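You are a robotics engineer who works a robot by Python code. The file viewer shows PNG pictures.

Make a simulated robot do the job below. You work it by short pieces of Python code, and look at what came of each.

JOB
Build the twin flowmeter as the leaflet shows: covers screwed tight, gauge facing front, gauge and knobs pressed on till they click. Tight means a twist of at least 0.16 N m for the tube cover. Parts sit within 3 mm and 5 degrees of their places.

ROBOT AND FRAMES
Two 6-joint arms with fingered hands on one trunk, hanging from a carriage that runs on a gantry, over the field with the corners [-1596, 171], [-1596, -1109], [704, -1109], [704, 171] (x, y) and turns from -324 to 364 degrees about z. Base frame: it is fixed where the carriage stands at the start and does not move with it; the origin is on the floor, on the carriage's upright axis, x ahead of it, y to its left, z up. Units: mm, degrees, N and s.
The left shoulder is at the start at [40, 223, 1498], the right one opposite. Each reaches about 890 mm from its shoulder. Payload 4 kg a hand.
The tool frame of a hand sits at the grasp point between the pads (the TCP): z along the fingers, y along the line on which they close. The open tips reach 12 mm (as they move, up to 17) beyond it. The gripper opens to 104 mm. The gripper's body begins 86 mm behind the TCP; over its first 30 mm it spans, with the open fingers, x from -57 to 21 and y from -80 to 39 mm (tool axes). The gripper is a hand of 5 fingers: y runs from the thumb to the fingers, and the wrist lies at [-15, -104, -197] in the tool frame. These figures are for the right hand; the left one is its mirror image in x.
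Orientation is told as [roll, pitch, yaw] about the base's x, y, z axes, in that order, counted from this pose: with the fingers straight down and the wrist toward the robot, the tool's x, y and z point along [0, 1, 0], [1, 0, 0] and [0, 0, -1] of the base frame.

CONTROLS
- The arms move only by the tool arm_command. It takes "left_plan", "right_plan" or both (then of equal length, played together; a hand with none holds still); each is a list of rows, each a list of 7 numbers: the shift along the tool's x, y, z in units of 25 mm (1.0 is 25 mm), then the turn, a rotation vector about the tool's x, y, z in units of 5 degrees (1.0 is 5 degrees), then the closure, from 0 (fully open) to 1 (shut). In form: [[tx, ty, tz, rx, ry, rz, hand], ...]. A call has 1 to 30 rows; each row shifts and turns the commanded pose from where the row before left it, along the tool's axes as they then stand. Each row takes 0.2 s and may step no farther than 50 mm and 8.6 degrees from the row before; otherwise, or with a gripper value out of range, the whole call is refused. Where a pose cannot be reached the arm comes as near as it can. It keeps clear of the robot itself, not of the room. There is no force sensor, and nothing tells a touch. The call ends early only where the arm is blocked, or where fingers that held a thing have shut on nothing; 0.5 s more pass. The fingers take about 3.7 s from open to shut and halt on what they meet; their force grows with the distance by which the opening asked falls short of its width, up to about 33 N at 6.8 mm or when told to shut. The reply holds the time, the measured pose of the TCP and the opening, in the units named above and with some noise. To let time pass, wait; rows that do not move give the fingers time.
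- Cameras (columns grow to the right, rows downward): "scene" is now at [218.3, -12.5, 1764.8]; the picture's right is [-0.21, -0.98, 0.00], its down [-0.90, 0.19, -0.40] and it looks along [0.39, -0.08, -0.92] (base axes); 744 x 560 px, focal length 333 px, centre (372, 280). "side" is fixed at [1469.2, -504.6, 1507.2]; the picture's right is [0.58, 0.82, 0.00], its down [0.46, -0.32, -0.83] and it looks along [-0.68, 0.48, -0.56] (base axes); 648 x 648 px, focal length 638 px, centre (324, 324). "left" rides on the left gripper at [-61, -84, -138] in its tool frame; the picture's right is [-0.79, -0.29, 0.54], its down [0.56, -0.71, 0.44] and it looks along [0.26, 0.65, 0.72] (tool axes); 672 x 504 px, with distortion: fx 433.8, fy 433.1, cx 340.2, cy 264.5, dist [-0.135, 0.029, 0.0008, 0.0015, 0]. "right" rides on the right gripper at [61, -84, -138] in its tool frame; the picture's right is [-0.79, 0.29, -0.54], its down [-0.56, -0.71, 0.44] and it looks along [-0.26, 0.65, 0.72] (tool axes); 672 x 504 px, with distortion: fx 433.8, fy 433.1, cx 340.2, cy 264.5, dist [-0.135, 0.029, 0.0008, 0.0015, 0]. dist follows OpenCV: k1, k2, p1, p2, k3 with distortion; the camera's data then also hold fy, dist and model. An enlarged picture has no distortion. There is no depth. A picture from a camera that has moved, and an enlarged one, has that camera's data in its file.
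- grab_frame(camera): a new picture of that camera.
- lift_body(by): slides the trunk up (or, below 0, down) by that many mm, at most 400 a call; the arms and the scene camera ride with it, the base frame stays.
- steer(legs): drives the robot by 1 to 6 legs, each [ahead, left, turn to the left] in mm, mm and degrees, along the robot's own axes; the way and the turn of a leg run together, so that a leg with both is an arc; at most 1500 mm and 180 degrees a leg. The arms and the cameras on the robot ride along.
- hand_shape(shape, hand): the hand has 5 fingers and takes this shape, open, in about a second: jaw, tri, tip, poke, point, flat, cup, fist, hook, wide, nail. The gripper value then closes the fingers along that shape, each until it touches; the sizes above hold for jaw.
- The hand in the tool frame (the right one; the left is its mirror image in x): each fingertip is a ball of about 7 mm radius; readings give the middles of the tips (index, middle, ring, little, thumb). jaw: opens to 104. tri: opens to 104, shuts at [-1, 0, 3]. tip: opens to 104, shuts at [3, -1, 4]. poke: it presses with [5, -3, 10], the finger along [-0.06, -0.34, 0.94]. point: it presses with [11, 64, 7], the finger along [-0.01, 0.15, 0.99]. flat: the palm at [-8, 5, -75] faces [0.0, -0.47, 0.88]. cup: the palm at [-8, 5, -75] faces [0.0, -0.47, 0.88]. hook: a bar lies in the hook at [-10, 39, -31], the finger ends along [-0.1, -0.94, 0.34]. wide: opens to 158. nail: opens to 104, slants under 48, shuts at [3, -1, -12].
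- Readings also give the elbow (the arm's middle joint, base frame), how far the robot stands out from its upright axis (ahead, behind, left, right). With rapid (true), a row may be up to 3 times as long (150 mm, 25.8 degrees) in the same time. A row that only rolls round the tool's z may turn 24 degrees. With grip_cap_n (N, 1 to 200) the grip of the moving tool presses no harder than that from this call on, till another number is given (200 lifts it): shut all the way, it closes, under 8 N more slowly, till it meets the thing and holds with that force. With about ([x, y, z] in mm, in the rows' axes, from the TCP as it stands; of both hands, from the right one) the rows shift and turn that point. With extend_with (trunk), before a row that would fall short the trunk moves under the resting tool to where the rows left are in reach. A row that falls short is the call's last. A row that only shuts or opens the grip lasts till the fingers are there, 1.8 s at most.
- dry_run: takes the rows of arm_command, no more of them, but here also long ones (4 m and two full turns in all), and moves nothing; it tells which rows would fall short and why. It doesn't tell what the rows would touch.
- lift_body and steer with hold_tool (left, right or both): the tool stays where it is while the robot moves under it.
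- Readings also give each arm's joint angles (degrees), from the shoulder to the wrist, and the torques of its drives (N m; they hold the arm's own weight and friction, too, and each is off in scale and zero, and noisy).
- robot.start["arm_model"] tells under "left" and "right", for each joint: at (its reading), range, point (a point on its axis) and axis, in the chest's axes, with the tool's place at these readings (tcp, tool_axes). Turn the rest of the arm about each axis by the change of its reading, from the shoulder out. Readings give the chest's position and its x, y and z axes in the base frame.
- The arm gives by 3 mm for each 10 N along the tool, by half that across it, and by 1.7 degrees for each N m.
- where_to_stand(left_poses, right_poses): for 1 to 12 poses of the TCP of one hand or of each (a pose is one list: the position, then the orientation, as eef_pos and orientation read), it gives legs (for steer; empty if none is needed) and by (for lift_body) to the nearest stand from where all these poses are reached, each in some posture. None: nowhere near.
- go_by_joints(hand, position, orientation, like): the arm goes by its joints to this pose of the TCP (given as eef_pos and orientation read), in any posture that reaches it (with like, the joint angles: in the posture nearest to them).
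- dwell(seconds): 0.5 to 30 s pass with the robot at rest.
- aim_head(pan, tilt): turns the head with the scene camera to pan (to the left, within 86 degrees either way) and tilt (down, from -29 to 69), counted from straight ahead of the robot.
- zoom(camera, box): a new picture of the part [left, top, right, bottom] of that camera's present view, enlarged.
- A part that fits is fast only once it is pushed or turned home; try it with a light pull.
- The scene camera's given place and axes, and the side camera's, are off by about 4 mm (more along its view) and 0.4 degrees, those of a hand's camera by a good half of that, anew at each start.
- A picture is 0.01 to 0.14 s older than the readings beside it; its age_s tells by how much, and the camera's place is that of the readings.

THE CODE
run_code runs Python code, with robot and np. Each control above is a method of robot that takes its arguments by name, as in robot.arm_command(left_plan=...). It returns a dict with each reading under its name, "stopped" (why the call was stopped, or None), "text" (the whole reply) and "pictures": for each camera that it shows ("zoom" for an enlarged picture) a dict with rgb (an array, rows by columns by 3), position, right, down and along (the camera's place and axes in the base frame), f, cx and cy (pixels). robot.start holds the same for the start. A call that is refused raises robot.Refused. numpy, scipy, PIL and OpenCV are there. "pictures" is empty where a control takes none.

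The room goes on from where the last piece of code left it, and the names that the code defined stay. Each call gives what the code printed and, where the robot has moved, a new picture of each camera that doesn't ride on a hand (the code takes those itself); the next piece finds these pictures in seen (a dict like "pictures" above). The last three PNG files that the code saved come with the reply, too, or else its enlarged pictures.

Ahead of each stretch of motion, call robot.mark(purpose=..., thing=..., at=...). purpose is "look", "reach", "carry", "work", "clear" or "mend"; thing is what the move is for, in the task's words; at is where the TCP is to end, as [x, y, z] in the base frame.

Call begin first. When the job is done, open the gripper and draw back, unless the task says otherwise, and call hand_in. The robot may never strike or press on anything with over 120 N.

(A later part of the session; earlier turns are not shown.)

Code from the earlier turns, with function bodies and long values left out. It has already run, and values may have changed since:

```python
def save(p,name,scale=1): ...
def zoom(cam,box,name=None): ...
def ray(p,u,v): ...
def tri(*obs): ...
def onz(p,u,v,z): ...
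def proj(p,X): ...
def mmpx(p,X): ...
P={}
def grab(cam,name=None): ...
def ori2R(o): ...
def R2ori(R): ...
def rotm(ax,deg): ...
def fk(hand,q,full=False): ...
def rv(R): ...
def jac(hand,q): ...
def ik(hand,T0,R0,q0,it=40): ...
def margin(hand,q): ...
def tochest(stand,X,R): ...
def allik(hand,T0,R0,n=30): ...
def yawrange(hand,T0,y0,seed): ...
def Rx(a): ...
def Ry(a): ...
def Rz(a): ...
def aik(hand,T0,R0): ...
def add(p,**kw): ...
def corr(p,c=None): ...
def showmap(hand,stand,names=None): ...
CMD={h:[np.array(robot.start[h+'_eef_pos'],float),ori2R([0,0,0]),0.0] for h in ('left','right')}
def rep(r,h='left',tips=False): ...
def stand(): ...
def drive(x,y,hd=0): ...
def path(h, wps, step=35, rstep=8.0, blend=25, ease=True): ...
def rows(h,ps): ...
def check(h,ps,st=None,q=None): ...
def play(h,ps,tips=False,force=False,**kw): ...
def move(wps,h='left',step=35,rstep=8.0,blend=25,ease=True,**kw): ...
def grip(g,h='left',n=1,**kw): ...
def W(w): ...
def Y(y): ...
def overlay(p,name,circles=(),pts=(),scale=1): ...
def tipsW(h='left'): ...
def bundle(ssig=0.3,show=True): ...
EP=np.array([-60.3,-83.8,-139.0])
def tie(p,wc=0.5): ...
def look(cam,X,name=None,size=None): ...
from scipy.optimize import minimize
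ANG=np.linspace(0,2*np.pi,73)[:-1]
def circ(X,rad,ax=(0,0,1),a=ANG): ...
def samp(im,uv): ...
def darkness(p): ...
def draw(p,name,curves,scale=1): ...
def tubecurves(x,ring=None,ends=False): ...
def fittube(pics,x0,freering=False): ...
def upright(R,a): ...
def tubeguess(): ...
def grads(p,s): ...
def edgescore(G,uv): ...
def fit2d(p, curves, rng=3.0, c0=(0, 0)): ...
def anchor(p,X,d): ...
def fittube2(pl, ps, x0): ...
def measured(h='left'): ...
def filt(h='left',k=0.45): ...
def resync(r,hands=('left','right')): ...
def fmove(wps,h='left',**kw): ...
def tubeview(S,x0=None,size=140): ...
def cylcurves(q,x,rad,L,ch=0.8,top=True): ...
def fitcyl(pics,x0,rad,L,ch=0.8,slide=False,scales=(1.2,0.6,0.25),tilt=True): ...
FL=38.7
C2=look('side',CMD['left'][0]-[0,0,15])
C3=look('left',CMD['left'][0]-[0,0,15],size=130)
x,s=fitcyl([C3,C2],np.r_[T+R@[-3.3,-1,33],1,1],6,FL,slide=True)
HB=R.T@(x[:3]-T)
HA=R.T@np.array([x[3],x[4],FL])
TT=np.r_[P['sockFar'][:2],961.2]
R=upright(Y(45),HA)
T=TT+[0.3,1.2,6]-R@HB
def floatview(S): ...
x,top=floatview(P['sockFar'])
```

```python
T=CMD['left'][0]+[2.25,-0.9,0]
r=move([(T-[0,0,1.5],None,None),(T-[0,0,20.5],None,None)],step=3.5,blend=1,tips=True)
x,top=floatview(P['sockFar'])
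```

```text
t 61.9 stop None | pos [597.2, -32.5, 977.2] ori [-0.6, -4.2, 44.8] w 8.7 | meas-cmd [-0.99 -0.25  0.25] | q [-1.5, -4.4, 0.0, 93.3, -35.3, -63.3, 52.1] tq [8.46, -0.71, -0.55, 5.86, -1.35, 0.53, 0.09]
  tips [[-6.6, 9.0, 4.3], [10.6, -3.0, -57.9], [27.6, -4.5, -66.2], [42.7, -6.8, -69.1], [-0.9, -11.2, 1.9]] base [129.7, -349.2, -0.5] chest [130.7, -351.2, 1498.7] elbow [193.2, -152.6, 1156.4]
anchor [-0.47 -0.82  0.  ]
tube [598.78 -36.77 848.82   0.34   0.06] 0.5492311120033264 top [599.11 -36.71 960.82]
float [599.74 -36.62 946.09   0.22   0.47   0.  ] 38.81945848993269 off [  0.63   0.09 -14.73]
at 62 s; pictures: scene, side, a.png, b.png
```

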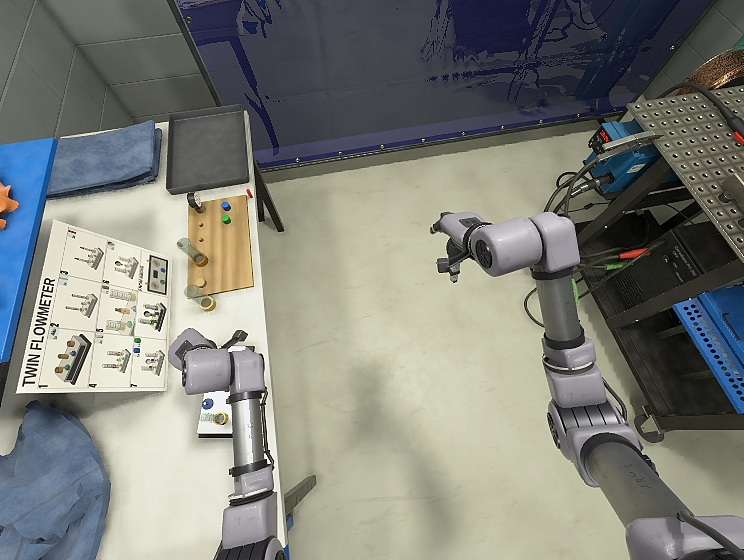

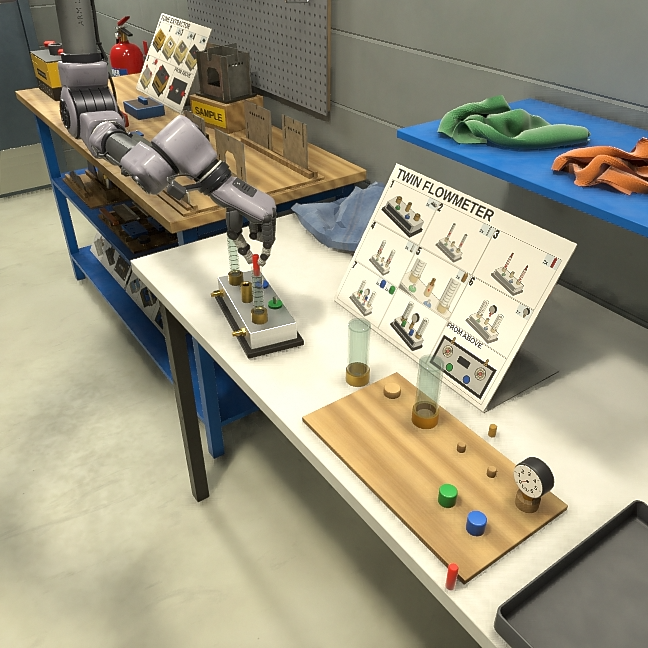

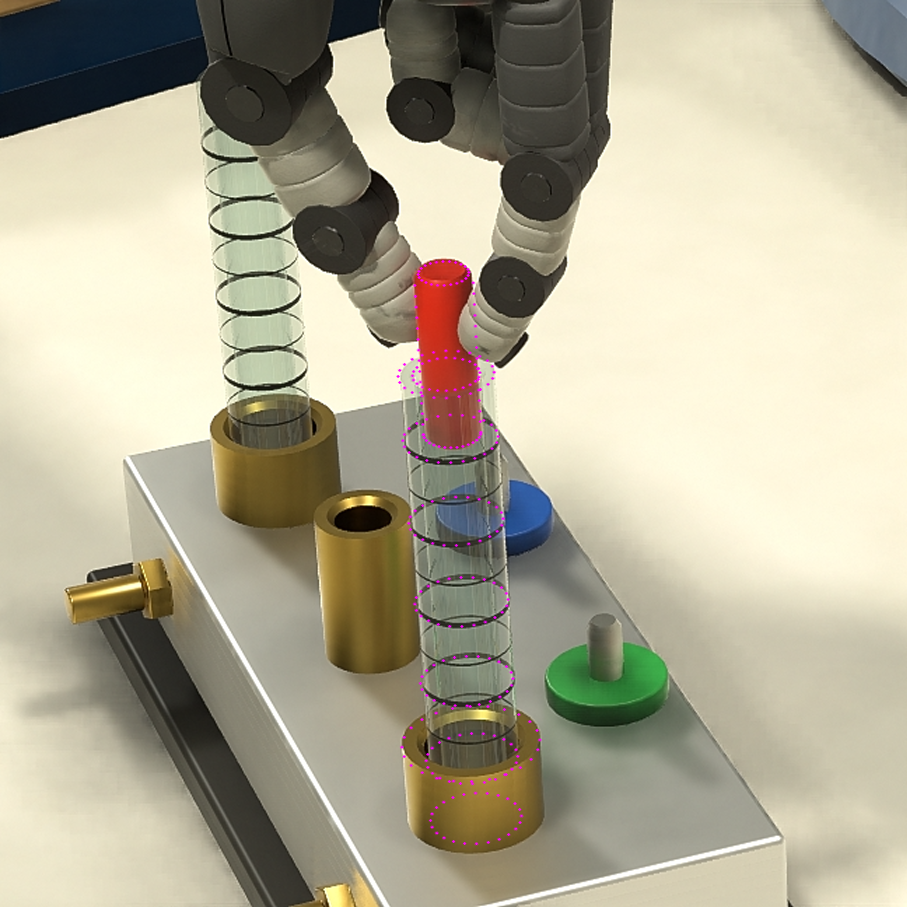

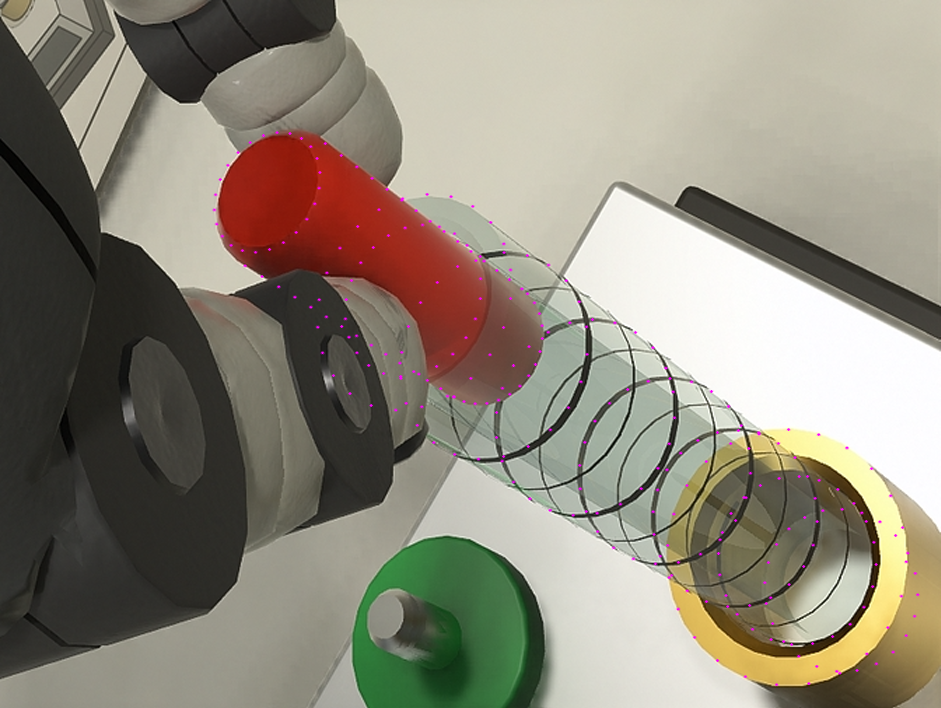

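```python
robot.mark(purpose='clear',thing='float',at=[625,-55,1005])
r=grip(W(36))
E1=look('side',P['sockFar']+[0,0,40],'c.png')
T=CMD['left'][0]
r=fmove([(T+[0,0,18],None,None),([625,-55,1005],Y(45),None)],step=20,blend=12)
robot.mark(purpose='reach',thing='second float',at=[1174,-106,833])
r=drive(stand()[0]+550,-400)
R=Y(45);T=np.r_[P['float2'][:2]+[0.8,0.8],833]-R@[-3.5,-0.3,0]
r=fmove([(T+[0,0,60],R,None),(T,R,None)],step=22,tips=True)
def pregrasp(X0,rad,size=150,dz=10):
    B1=look('left',X0-[0,0,dz],size=size);B2=look('side',X0)
    d=fit2d(B1,[circ(X0,rad)],4)
    T,R=B1['est'];uv=proj(corr(B1),X0)+d;X=onz(corr(B1),*uv,X0[2]);it=R.T@(X-T);print(X,'in tool',it)
    overlay(B1,'a.png',[(X,rad)],tipsW());overlay(B2,'b.png',[(X0,rad)],tipsW());return it
it=pregrasp(P['float2'],4.9)
```

```text
t 63.5 stop None | pos [597.3, -32.6, 977.3] ori [-0.7, -4.2, 44.8] w 36.7 | meas-cmd [-0.89 -0.35  0.35] | q [-1.5, -4.4, 0.0, 93.3, -35.3, -63.3, 52.1] tq [8.37, -0.28, -0.57, 5.87, -1.31, 0.42, 0.04]
  tips [[-7.4, 23.6, 3.7], [9.9, -2.3, -47.3], [26.7, -7.2, -56.2], [42.7, -10.6, -61.9], [0.2, -26.5, 2.0]] base [129.7, -349.2, -0.5] chest [130.7, -351.2, 1498.7] elbow [193.2, -152.6, 1156.4]
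t 65.0 stop None | pos [624.8, -56.1, 1006.1] ori [-0.1, -0.3, 45.0] w 37.1 | meas-cmd [-0.2 -1.1  1.1] | q [5.5, -7.4, 0.0, 92.5, -34.2, -71.7, 47.5] tq [10.85, -0.67, -0.25, 5.71, -1.23, 0.5, 0.07]
t 68.4 stop None | pos [1171.2, -105.3, 1006.0] ori [-0.1, -0.3, 45.0] w 37.1 | meas-cmd [-0.22  0.16  0.59] | q [5.4, -7.4, 0.0, 92.6, -34.2, -71.6, 47.6] tq [10.29, -1.61, -0.43, 5.81, -1.35, 0.46, 0.09]
  tips [[-7.4, 23.6, 3.7], [9.9, -2.3, -47.3], [26.7, -7.2, -56.2], [42.7, -10.6, -61.9], [0.2, -26.5, 2.0]] base [675.8, -405.0, -0.1] chest [676.4, -400.1, 1498.3] elbow [781.5, -222.5, 1163.6]
t 70.8 stop None | pos [1174.8, -105.7, 834.8] ori [-0.1, -0.3, 45.0] w 37.1 | meas-cmd [ 1.26 -0.1   1.8 ] | q [10.2, -3.7, 0.0, 51.9, -45.3, -42.9, 74.1] tq [10.43, -0.49, -0.59, 5.48, -0.97, 0.03, 0.0]
  tips [[-7.4, 23.6, 3.7], [9.9, -2.3, -47.3], [26.7, -7.2, -56.2], [42.7, -10.6, -61.9], [0.2, -26.5, 2.0]] base [676.1, -405.0, -0.1] chest [676.7, -400.1, 1498.3] elbow [808.1, -199.2, 1165.9]
[1176.64 -107.84  838.48] in tool [-2.82 -0.19 -3.68]
at 71 s; pictures: scene, side, c.png, a.png, b.png
```

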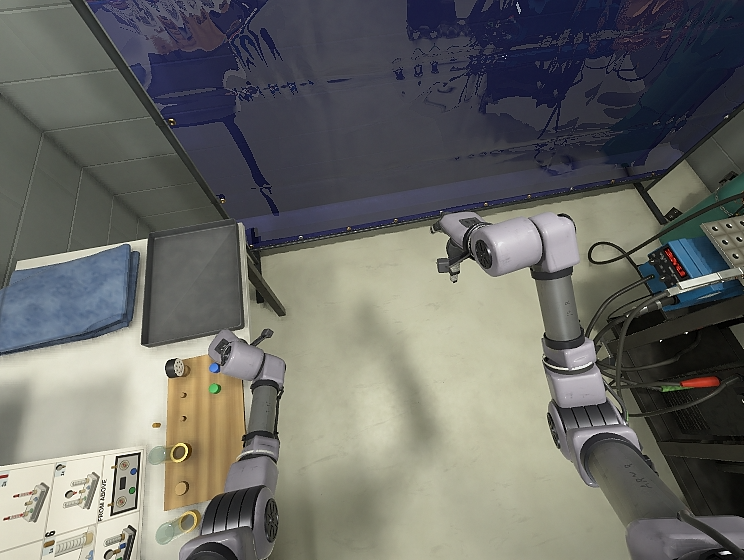

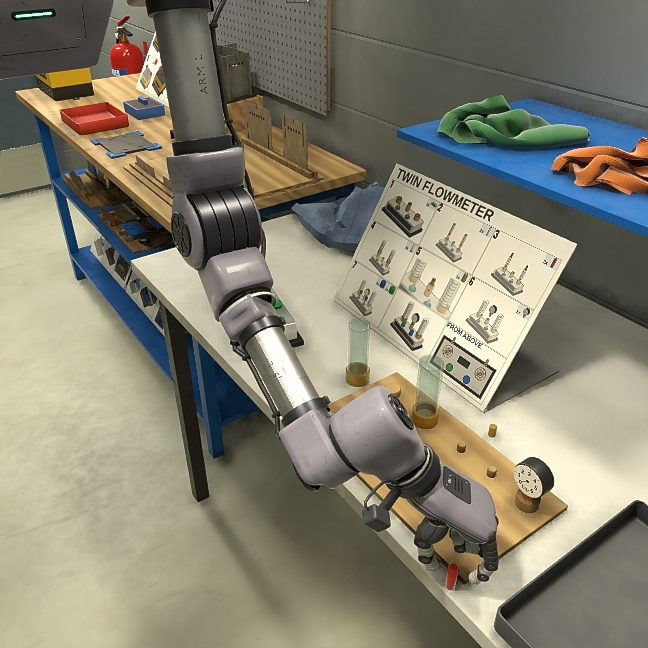

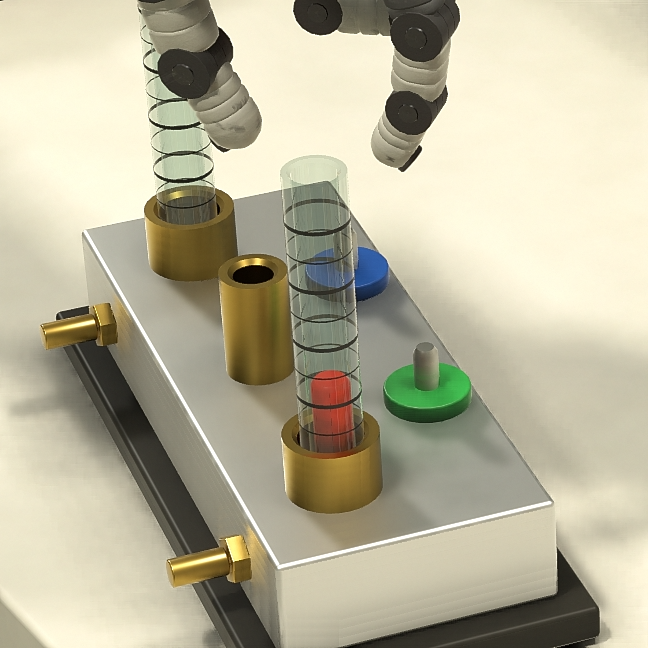

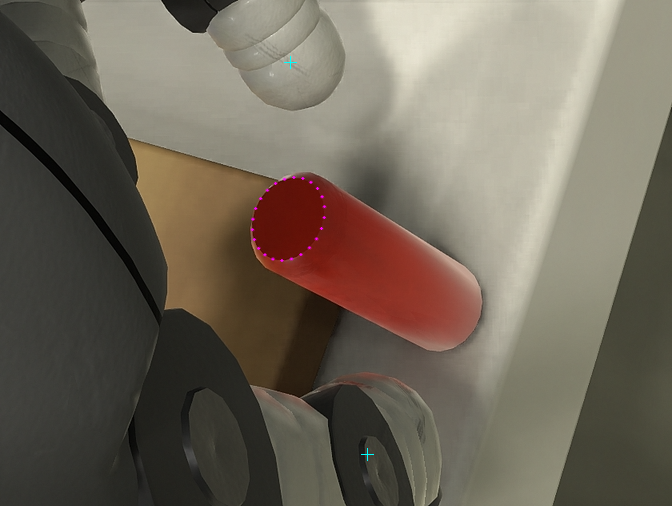

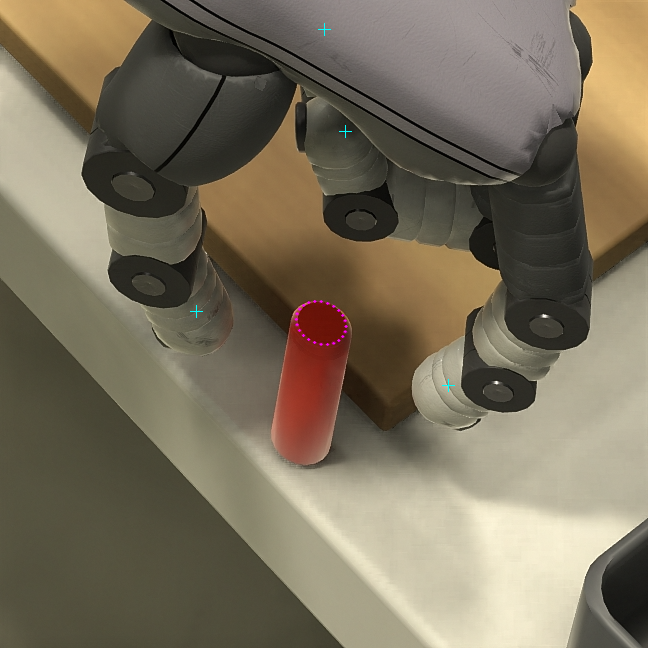

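```python
T,R,g=CMD['left'];T=T+R@[1.0,0,1.3]
r=play('left',[(T,R,W(28)),(T,R,1.0)],tips=True,grip_cap_n=10)
assert 4<r['left_gripper_width']<14
robot.mark(purpose='carry',thing='second float',at=[451,-1,977])
r=fmove([(T+[0,0,35],None,None),([1140,-62,1018],None,None)],step=22,tips=True)
C2=look('side',CMD['left'][0]-[0,0,15]);C3=look('left',CMD['left'][0]-[0,0,15],size=130)
T,R=C3['est'];x,s=fitcyl([C3,C2],np.r_[T+R@[-4,-2,31.5],1,1],6,FL,slide=True);print(x,s)
HB=R.T@(x[:3]-T);HA=R.T@np.array([x[3],x[4],FL]);print('bottom in tool',HB,HA)
draw(C2,'a.png',cylcurves(corr(C2),x+np.r_[corr(C2)['right']*x[5],0,0,0],6,FL));draw(C3,'b.png',cylcurves(corr(C3),x,6,FL))
```

```text
t 72.9 stop None | pos [1173.3, -105.9, 832.9] ori [-0.1, -0.3, 45.0] w 4.6 | meas-cmd [ 0.12 -1.11  0.9 ] | q [10.2, -3.6, 0.0, 51.5, -45.4, -42.8, 74.3] tq [10.97, -0.58, -0.49, 5.11, -1.07, 0.11, 0.03]
  tips [[-5.9, 7.2, 4.1], [9.5, -3.1, -52.7], [26.4, -6.7, -60.6], [42.0, -10.4, -65.4], [2.1, -12.8, 2.8]] base [676.1, -405.0, -0.1] chest [676.7, -400.1, 1498.3] elbow [808.7, -200.6, 1166.5]
t 75.5 stop None | pos [1141.8, -63.1, 1018.4] ori [-0.1, -0.3, 45.0] w 4.8 | meas-cmd [ 1.8 -1.1  0.4] | q [0.7, -0.7, 0.0, 100.9, -27.1, -74.9, 46.0] tq [9.15, 1.22, -0.77, 5.73, -1.23, 0.37, 0.05]
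  tips [[-6.1, 5.5, 4.2], [10.6, -2.4, -59.6], [27.4, -4.1, -64.8], [42.8, -7.3, -71.1], [0.6, -13.0, 3.4]] base [676.1, -405.0, -0.1] chest [676.7, -400.1, 1498.3] elbow [752.0, -180.4, 1155.7]
[1140.77  -66.73  985.14    1.06    1.14   -1.33] 35.51681319185724
bottom in tool [-2.37 -3.29 32.95] [  0.     1.7  -38.69]
at 76 s; pictures: scene, side, a.png, b.png
```

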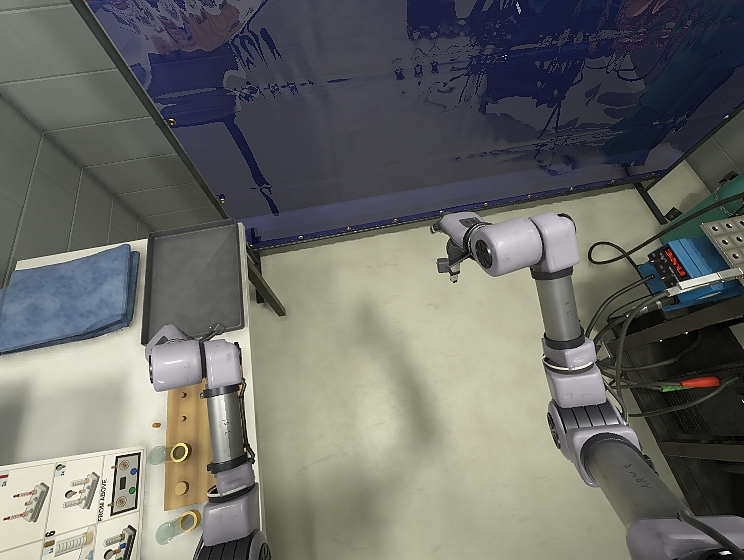

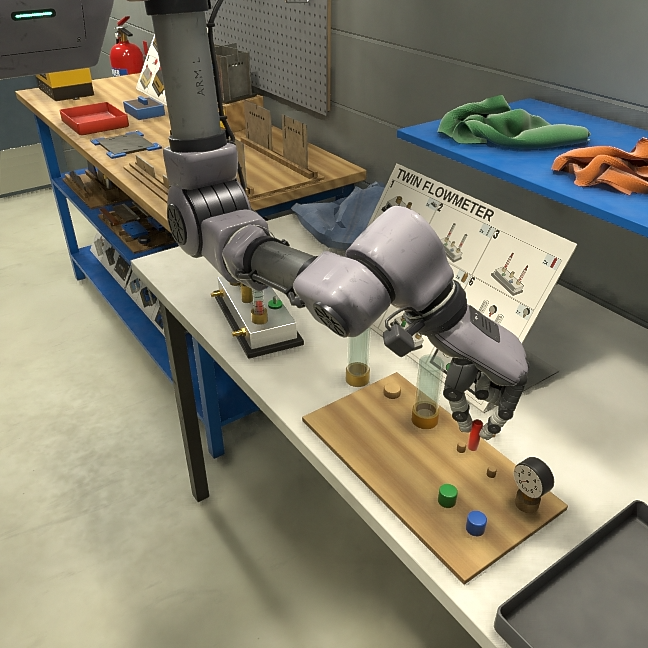

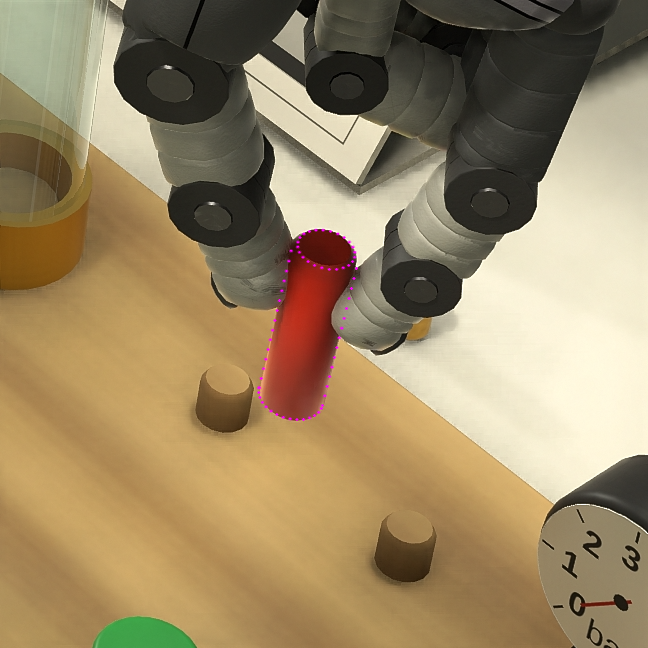

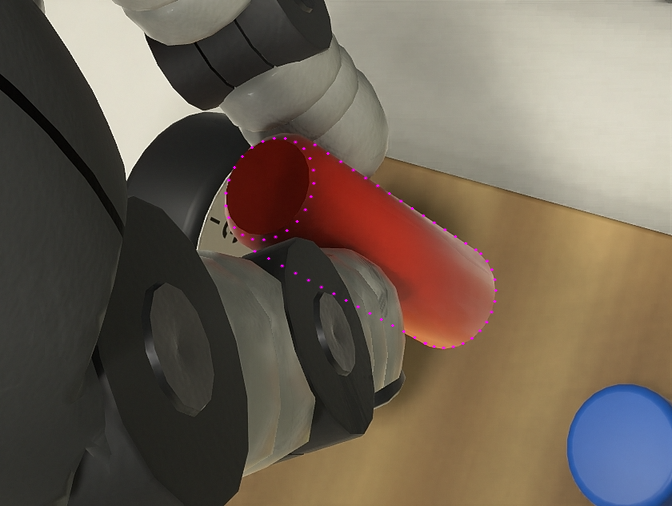

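```python
r=drive(stand()[0]-688,-342)
TT=np.r_[P['sockNear'][:2],961.2]
R=upright(Y(45),HA);T=TT+[1.0,1.2,6]-R@HB;print(T,R2ori(R))
r=fmove([(T,R,None)],step=10,tips=True)
x,top=floatview(P['sockNear'])
```

```text
t 79.5 stop None | pos [460.9, -2.8, 1017.6] ori [-0.1, -0.4, 45.2] w 5.2 | meas-cmd [ 0.41 -0.48 -0.01] | q [0.7, -0.7, 0.0, 100.9, -27.1, -74.9, 46.0] tq [9.32, 0.78, -0.66, 5.85, -1.29, 0.46, 0.01]
  tips [[-6.1, 5.5, 4.2], [10.6, -2.4, -59.6], [27.4, -4.1, -64.8], [42.8, -7.3, -71.1], [-0.8, -13.9, 2.6]] base [-3.9, -340.4, -0.1] chest [-3.3, -340.5, 1498.4] elbow [73.8, -121.5, 1156.2]
[ 452.63   -0.8  1000.26] [ 0.   -2.52 45.  ]
t 80.6 stop None | pos [451.7, -0.6, 1000.6] ori [0.0, -2.5, 45.2] w 5.2 | meas-cmd [-0.93  0.2   0.34] | q [-2.0, -1.1, 0.0, 99.4, -29.9, -69.7, 48.5] tq [8.3, 1.28, -0.71, 6.13, -1.22, 0.44, 0.04]
  tips [[-6.1, 5.5, 4.2], [10.6, -2.4, -59.6], [27.4, -4.1, -64.8], [42.8, -7.3, -71.1], [-0.1, -14.1, 2.3]] base [-4.2, -340.3, -0.1] chest [-3.6, -340.5, 1498.4] elbow [54.7, -126.7, 1151.4]
anchor [-0.29 -0.92  0.  ]
tube [451.68  -5.44 848.66   0.35  -0.33] 0.6408453583717346 top [452.03  -5.77 960.66]
float [452.47  -5.77 967.87  -0.77  -0.06   0.  ] 40.21589234303323 off [0.44 0.   7.21]
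at 81 s; pictures: scene, side, a.png, b.png
```

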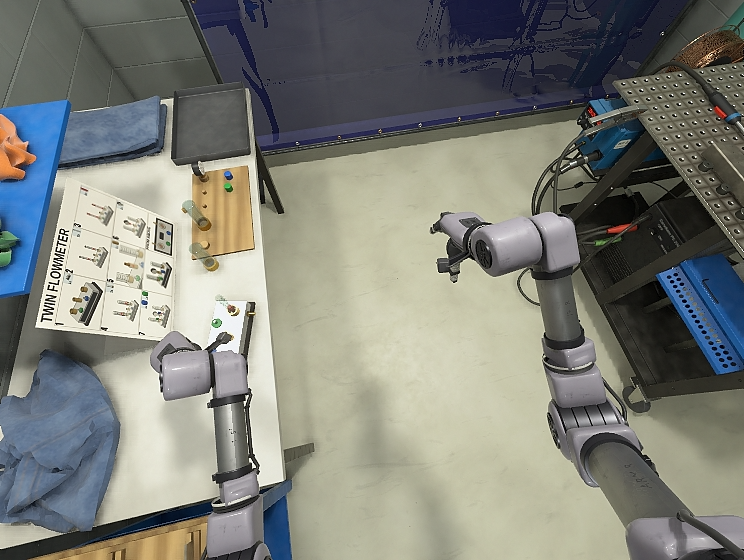

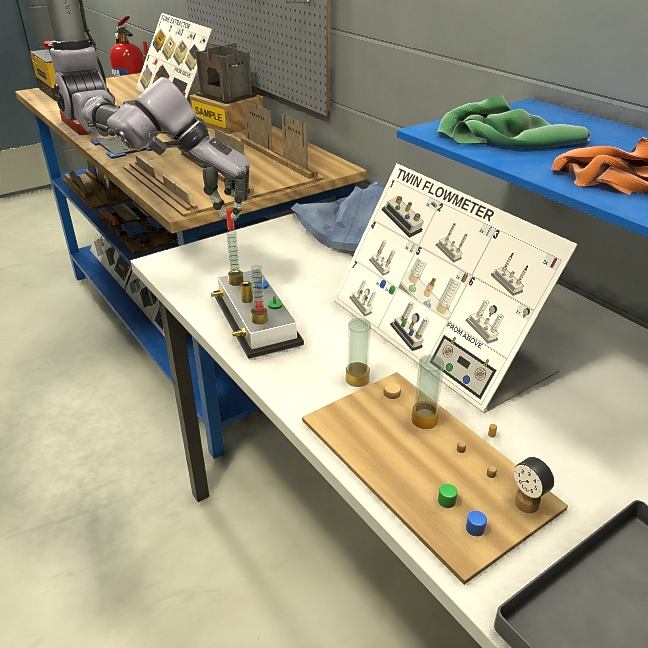

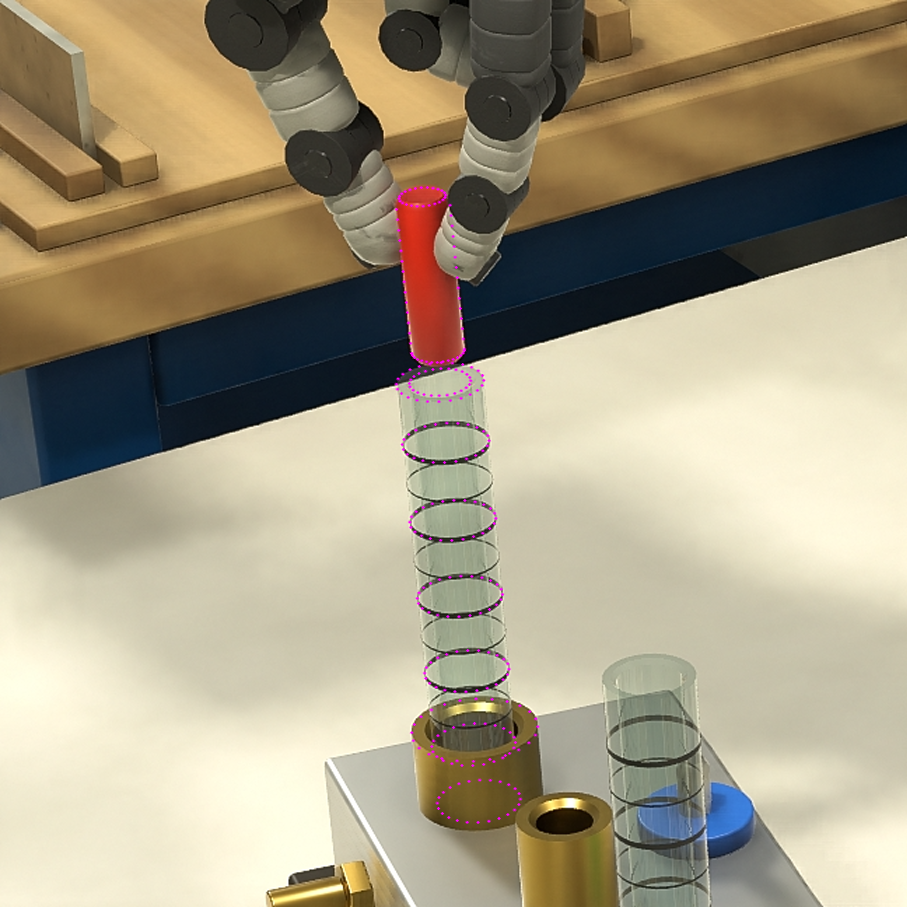

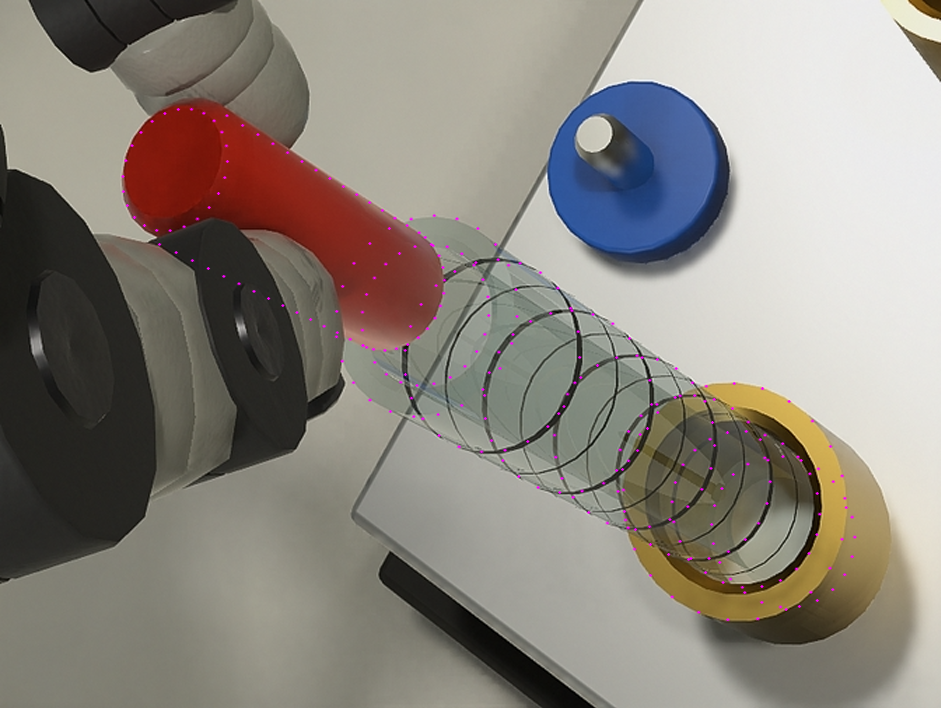

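```python
T=CMD['left'][0]+[-0.3,0,0]
r=move([(T-[0,0,2],None,None),(T-[0,0,23],None,None)],step=4,blend=1,tips=True)
x,top=floatview(P['sockNear'])
o=x[:3]-top
if o[2]<-12 and np.hypot(*o[:2])<1.8:
    robot.mark(purpose='clear',thing='second float',at=[470,20,1010])
    r=grip(W(50))
    E1=look('side',P['sockMid']+[0,0,20],'c.png',size=125)
```

```text
t 82.4 stop None | pos [452.7, 0.1, 978.3] ori [-0.1, -2.5, 45.2] w 5.2 | meas-cmd [0.8  0.97 1.07] | q [-2.3, -1.0, 0.0, 95.2, -30.6, -65.8, 51.0] tq [7.72, 1.27, -0.67, 6.06, -1.32, 0.46, 0.09]
  tips [[-6.1, 5.5, 4.2], [10.6, -2.4, -59.6], [27.4, -4.1, -64.8], [42.8, -7.3, -71.1], [1.5, -14.3, 2.9]] base [-4.2, -340.3, -0.1] chest [-3.6, -340.5, 1498.4] elbow [53.3, -126.2, 1154.3]
anchor [-0.45 -2.14  0.  ]
tube [451.67  -5.48 848.7    0.42  -0.19] 0.6096140146255493 top [452.08  -5.67 960.7 ]
float [452.58  -5.09 945.14  -0.01   0.01   0.  ] 37.26493952032844 off [  0.5    0.58 -15.56]
t 84.2 stop None | pos [452.4, 0.1, 978.2] ori [0.0, -2.5, 45.2] w 49.6 | meas-cmd [0.5  0.97 0.97] | q [-2.3, -1.0, 0.0, 95.2, -30.6, -65.8, 51.0] tq [8.15, 0.81, -0.73, 6.14, -1.33, 0.45, 0.06]
  tips [[-8.7, 30.9, 3.6], [10.1, -4.0, -47.5], [25.9, -7.2, -56.7], [42.1, -9.6, -62.4], [-0.2, -32.5, 2.9]] base [-4.2, -340.3, -0.1] chest [-3.6, -340.5, 1498.4] elbow [53.3, -126.2, 1154.3]
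at 84 s; pictures: scene, side, a.png, b.png, c.png
```

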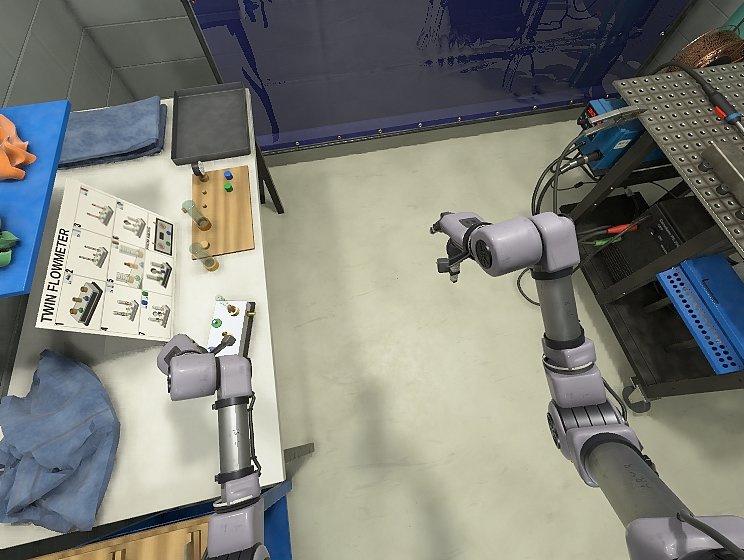

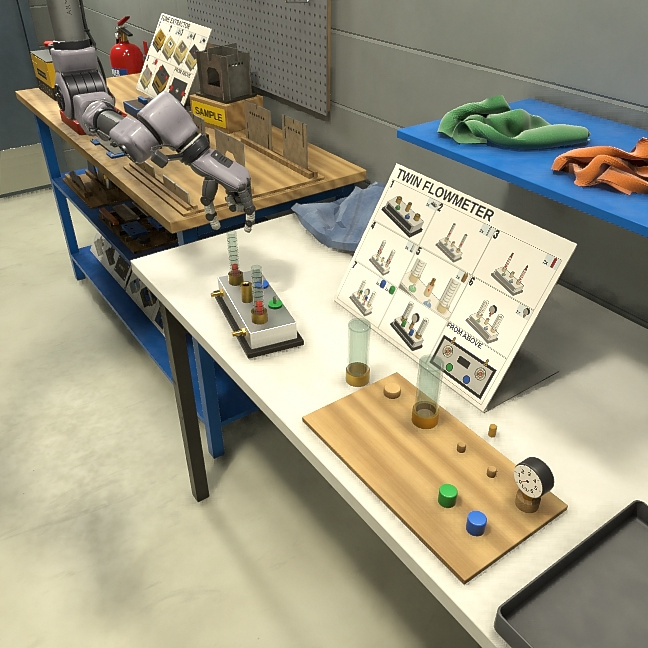

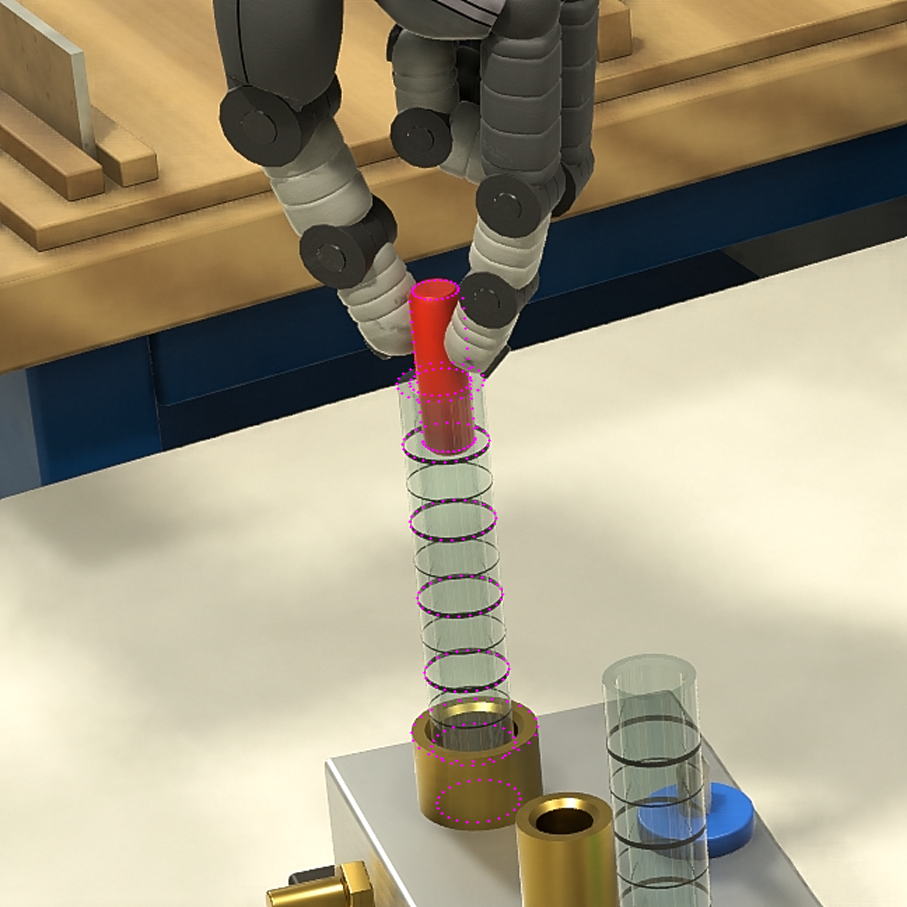

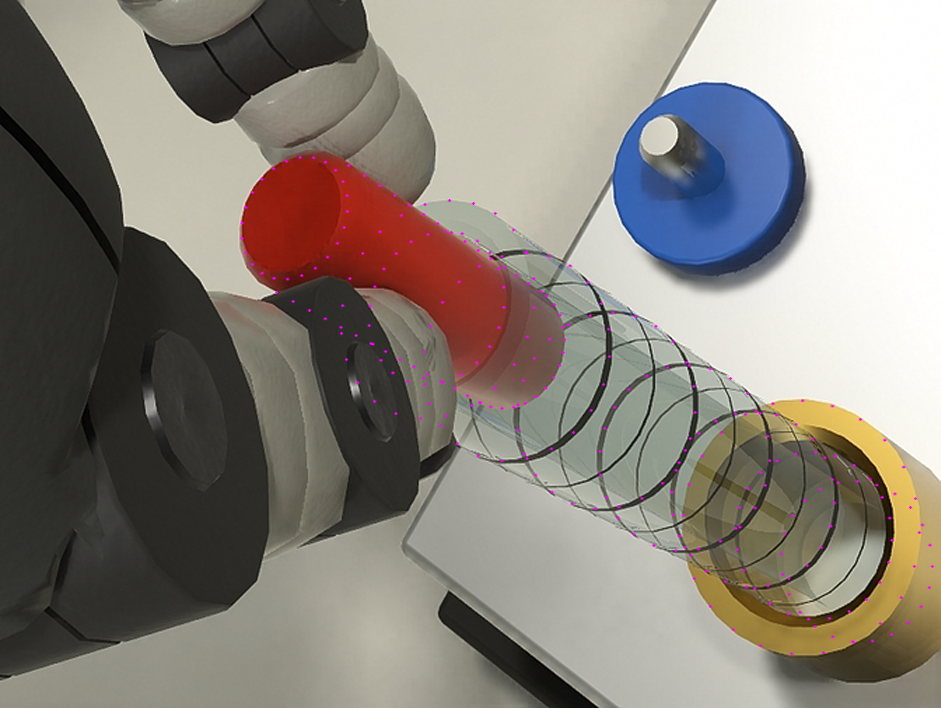

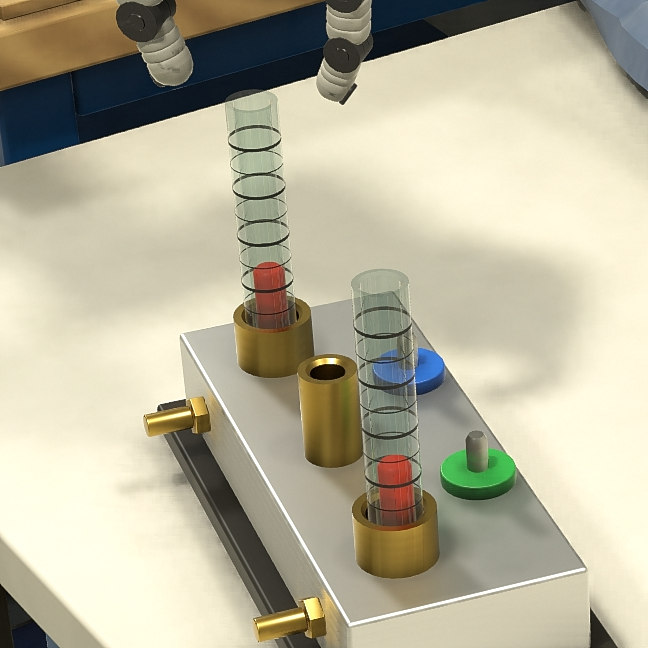

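```python
def sweep(c,z,y0=45,mmin=6,hand='left'):
    qs=[q for q in aik(hand,np.array([c[0],c[1],z]),Y(y0)) if q[5]<0]
    if not qs: return None
    q0=min(qs,key=lambda q:abs(q[4]));out=[]
    for s in (-1,1):
        q=q0;y=y0
        while abs(y-y0)<330:
            qs=aik(hand,np.array([c[0],c[1],z]),Y(y+5*s))
            if not qs:break
            q2=min(qs,key=lambda a:np.abs(a-q).max())
            if np.abs(q2-q).max()>14 or margin(hand,q2)<mmin or q2[3]<28:break
            q=q2;y+=5*s
        out.append(y)
    return out
for z in (-548,-600,-420):
    print('z',z)
    for cx in (300,350,400,450,500):
        print(cx,[(cy,sweep((cx,cy),z)) for cy in (250,300,350,400,450)])
```

```text
z -548
300 [(250, [45, 45]), (300, [-115, 125]), (350, [-120, 125]), (400, [-120, 125]), (450, [-125, 125])]
350 [(250, [-110, 45]), (300, [-110, 125]), (350, [-115, 125]), (400, [-115, 125]), (450, [-115, 130])]
400 [(250, [-110, 55]), (300, [-110, 125]), (350, [-110, 125]), (400, [-115, 130]), (450, [-115, 135])]
450 [(250, [-115, 130]), (300, [-115, 130]), (350, [-115, 135]), (400, [-125, 145]), (450, [-110, 170])]
500 [(250, [-140, 145]), (300, [-125, 145]), (350, [-110, 145]), (400, [-95, 140]), (450, [-75, 130])]
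z -600
300 [(250, [-120, 55]), (300, [-125, 140]), (350, [-125, 140]), (400, [-130, 140]), (450, [-130, 145])]
350 [(250, [-120, 70]), (300, [-120, 140]), (350, [-125, 140]), (400, [-125, 145]), (450, [-135, 155])]
400 [(250, [-125, 150]), (300, [-130, 150]), (350, [-135, 155]), (400, [-150, 170]), (450, [-115, 175])]
450 [(250, [-160, 155]), (300, [-145, 160]), (350, [-120, 155]), (400, [-100, 150]), (450, [-80, 140])]
500 [(250, [-110, 115]), (300, [-100, 120]), (350, [-85, 120]), (400, [-70, 115]), (450, [-55, 110])]
z -420
300 [(250, None), (300, [30, 45]), (350, [30, 95]), (400, [20, 90]), (450, [40, 85])]
350 [(250, None), (300, [-105, 60]), (350, [-110, 95]), (400, [-5, 90]), (450, [20, 90])]
400 [(250, None), (300, [-95, 100]), (350, [-100, 95]), (400, [-100, 90]), (450, [-100, 90])]
450 [(250, [45, 45]), (300, [-90, 100]), (350, [-95, 95]), (400, [-95, 95]), (450, [-95, 100])]
500 [(250, [-85, 45]), (300, [-90, 100]), (350, [-90, 100]), (400, [-90, 105]), (450, [-90, 110])]
at 84 s; pictures: none, as the robot has not moved
```

```python
T=CMD['left'][0]
r=fmove([(T+[0,0,15],None,None),([460,20,1000],Y(75),W(70))],step=20,blend=10)
robot.mark(purpose='reach',thing='tube cover',at=[793,45,899])
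r=drive(stand()[0]+333,-320)
r=rep(robot.hand_shape(shape='tri',hand='left'),tips=True);CMD['left'][2]=0.0
R=Y(80);T=np.r_[P['cov1top'][:2]+[0.7,1.2],899]-R@[0.7,-0.3,0]
r=fmove([(T+[0,0,45],R,W(60)),(T,R,W(60))],step=18,tips=True,grip_cap_n=14)
it=pregrasp(P['cov1top'],18.7,size=260,dz=25)
```

```text
t 85.9 stop None | pos [459.7, 20.7, 998.0] ori [0.0, -0.1, 74.9] w 72.2 | meas-cmd [-0.3  0.7 -2. ] | q [7.4, -1.2, 0.0, 88.0, -36.9, -85.4, 74.8] tq [10.57, 0.65, -0.42, 5.42, -1.51, 0.18, -0.01]
t 87.9 stop None | pos [793.6, 39.7, 999.5] ori [0.1, -0.1, 74.7] w 72.2 | meas-cmd [ 0.12 -0.16  0.3 ] | q [7.4, -1.2, 0.0, 88.0, -36.9, -85.4, 74.7] tq [10.13, 0.59, -0.47, 5.57, -1.51, 0.14, 0.05]
  tips [[-9.2, 40.3, 4.8], [10.1, -4.0, -47.5], [25.9, -7.2, -56.7], [42.1, -9.6, -62.4], [-0.2, -43.2, 3.2]] base [326.8, -321.8, -0.5] chest [326.2, -320.4, 1498.3] elbow [439.4, -103.9, 1159.7]
t 88.8 stop None | pos [791.3, 39.6, 999.0] ori [0.1, -0.1, 74.6] w 95.2 | meas-cmd [-2.18 -0.26 -0.2 ] | q [7.3, -1.2, 0.0, 88.0, -37.0, -85.4, 74.7] tq [10.59, 0.78, -0.48, 5.82, -1.4, 0.15, 0.06]
  tips [[-10.8, 54.0, 4.0], [10.2, 54.6, 3.6], [25.9, -7.2, -56.7], [42.1, -9.6, -62.4], [0.4, -58.9, 2.0]] base [326.7, -321.8, -0.5] chest [326.7, -319.2, 1497.4] elbow [442.1, -106.2, 1161.1]
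t 90.6 stop None | pos [791.1, 44.9, 898.7] ori [0.2, 0.0, 79.6] w 58.8 | meas-cmd [-2.95 -0.34 -0.3 ] | q [9.7, -0.6, 0.0, 66.1, -39.0, -73.1, 90.8] tq [10.65, 1.13, -0.42, 5.77, -1.36, -0.14, 0.05]
  tips [[-9.3, 36.6, 3.5], [10.0, 37.1, 3.9], [25.4, -6.6, -55.5], [42.1, -9.6, -62.4], [0.0, -37.9, 3.1]] base [326.7, -321.8, -0.5] chest [326.8, -319.2, 1497.4] elbow [453.9, -102.0, 1164.4]
[796.57  42.88 915.07] in tool [ -5.69  -1.   -16.39]
at 91 s; pictures: scene, side, a.png, b.png
```

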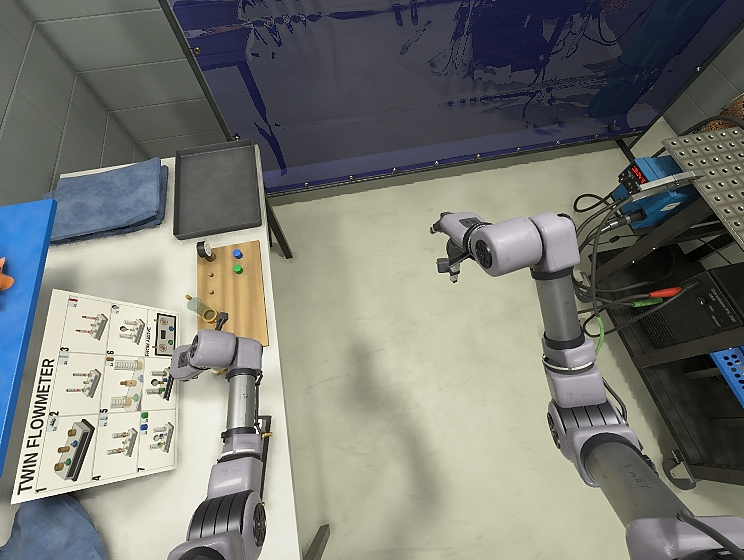

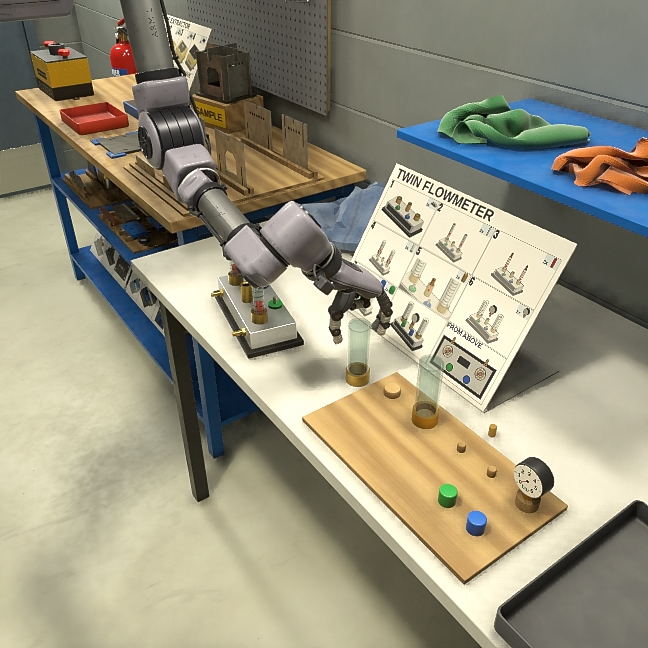

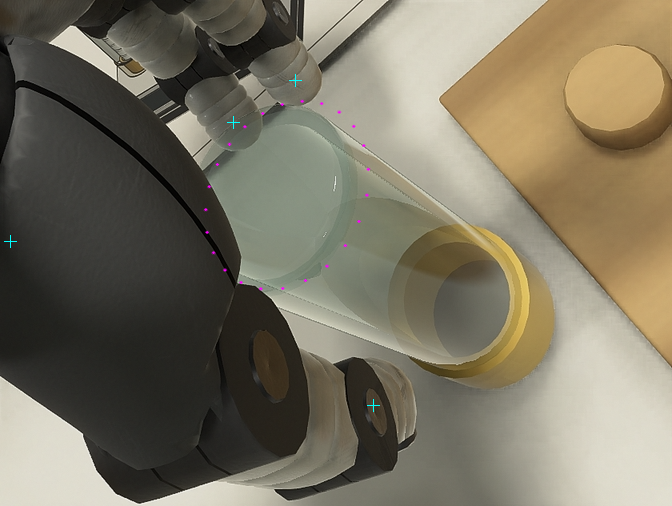

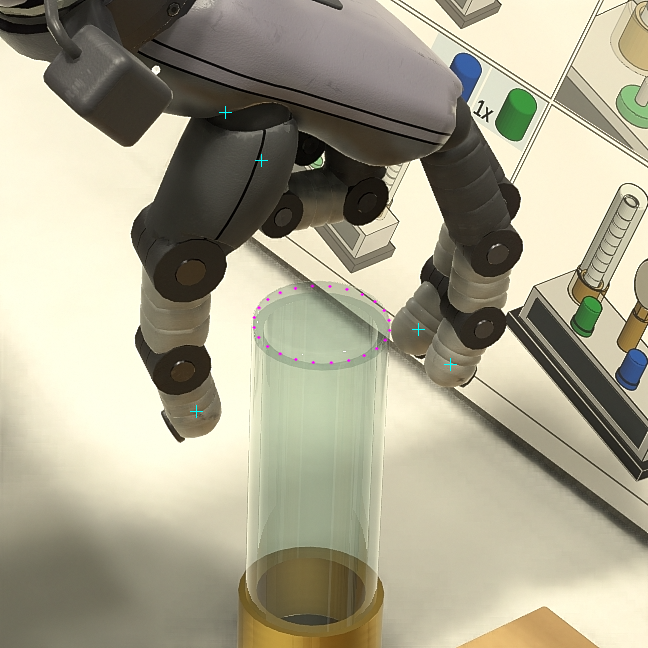

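```python
COV=[21.2,22.0,15.5,18.7,117.0]
def covcurves(q,x,dims=None,inner=True):
    ro,hr,ri,rg,L=COV if dims is None else dims
    ax=np.array([x[3],x[4],117.]);ax/=np.linalg.norm(ax);b=x[:3]
    e1=q['position']-b;e1-=ax*(e1@ax);dist=np.linalg.norm(e1);e1/=dist;e2=np.cross(ax,e1)
    pt=lambda h,rr,a:b+np.outer(h+0*a,ax)+rr*(np.outer(np.cos(a),e1)+np.outer(np.sin(a),e2))
    al=np.arccos(rg/dist);ao=np.arccos(ro/dist);hs=np.linspace(hr+10,L,45);o=np.ones(45)
    cs=[pt(hs,rg,al*o),pt(hs,rg,-al*o),pt(0,ro,np.linspace(-ao,ao,45)),pt(hr,ro,ANG),pt(L,rg,ANG)]
    if inner: cs.append(pt(hr,ri,ANG))
    return cs
def fitcov(pics,x0,slide=False,scales=(1.2,0.6,0.25),idx=(0,1,2,3,4),inner=True):
    qs=[corr(p) for p in pics];x=np.r_[x0[:5],0.,COV];idx=list(idx)+([5] if slide else [])
    if len(x0)>5:x[5]=x0[5]
    for s in scales:
        Gs=[grads(p,max(s/mmpx(q,x[:3]),1)) for p,q in zip(pics,qs)]
        def f(y):
            z=x.copy();z[idx]=y;tot=0
            for p,q,G in zip(pics,qs,Gs):
                sh=q['right']*z[5] if p['cam']=='side' else 0
                tot+=sum(edgescore(G,proj(q,c+sh)) for c in covcurves(q,z,z[6:],inner))
            return -tot
        o=minimize(f,x[idx],method='Nelder-Mead',options=dict(initial_simplex=np.vstack([x[idx],x[idx]+np.eye(len(idx))*s]),xatol=.02,fatol=1e-4,maxiter=900));x[idx]=o.x
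    return x,-o.fun
B1=look('left',P['cov1top']-[0,0,25],size=260);B2=look('side',P['cov1top']-[0,0,50])
x,s=fitcov([B1,B2],np.r_[793,44.5,799.7,0,0],slide=True,idx=(0,1));print(x,s)
x,s=fitcov([B1,B2],x,slide=True,idx=(0,1,6,7,8,9,10),scales=(.5,.25));print(x,s)
T,R=B1['est'];it=R.T@(x[:3]-T);print('in tool',it)
draw(B1,'a.png',covcurves(corr(B1),x,x[6:]),1.4);draw(B2,'b.png',[c+corr(B2)['right']*x[5] for c in covcurves(corr(B2),x,x[6:])],1.4)
```

```text
[793.37  44.38 799.7    0.     0.    -1.04  21.2   22.    15.5   18.7  117.  ] 46.382727244120844
[793.37  44.32 799.7    0.     0.    -1.    20.97  22.    15.7   18.75 116.95] 48.863884670039354
in tool [-2.69 -0.16 98.99]
at 91 s; pictures: a.png, b.png
```

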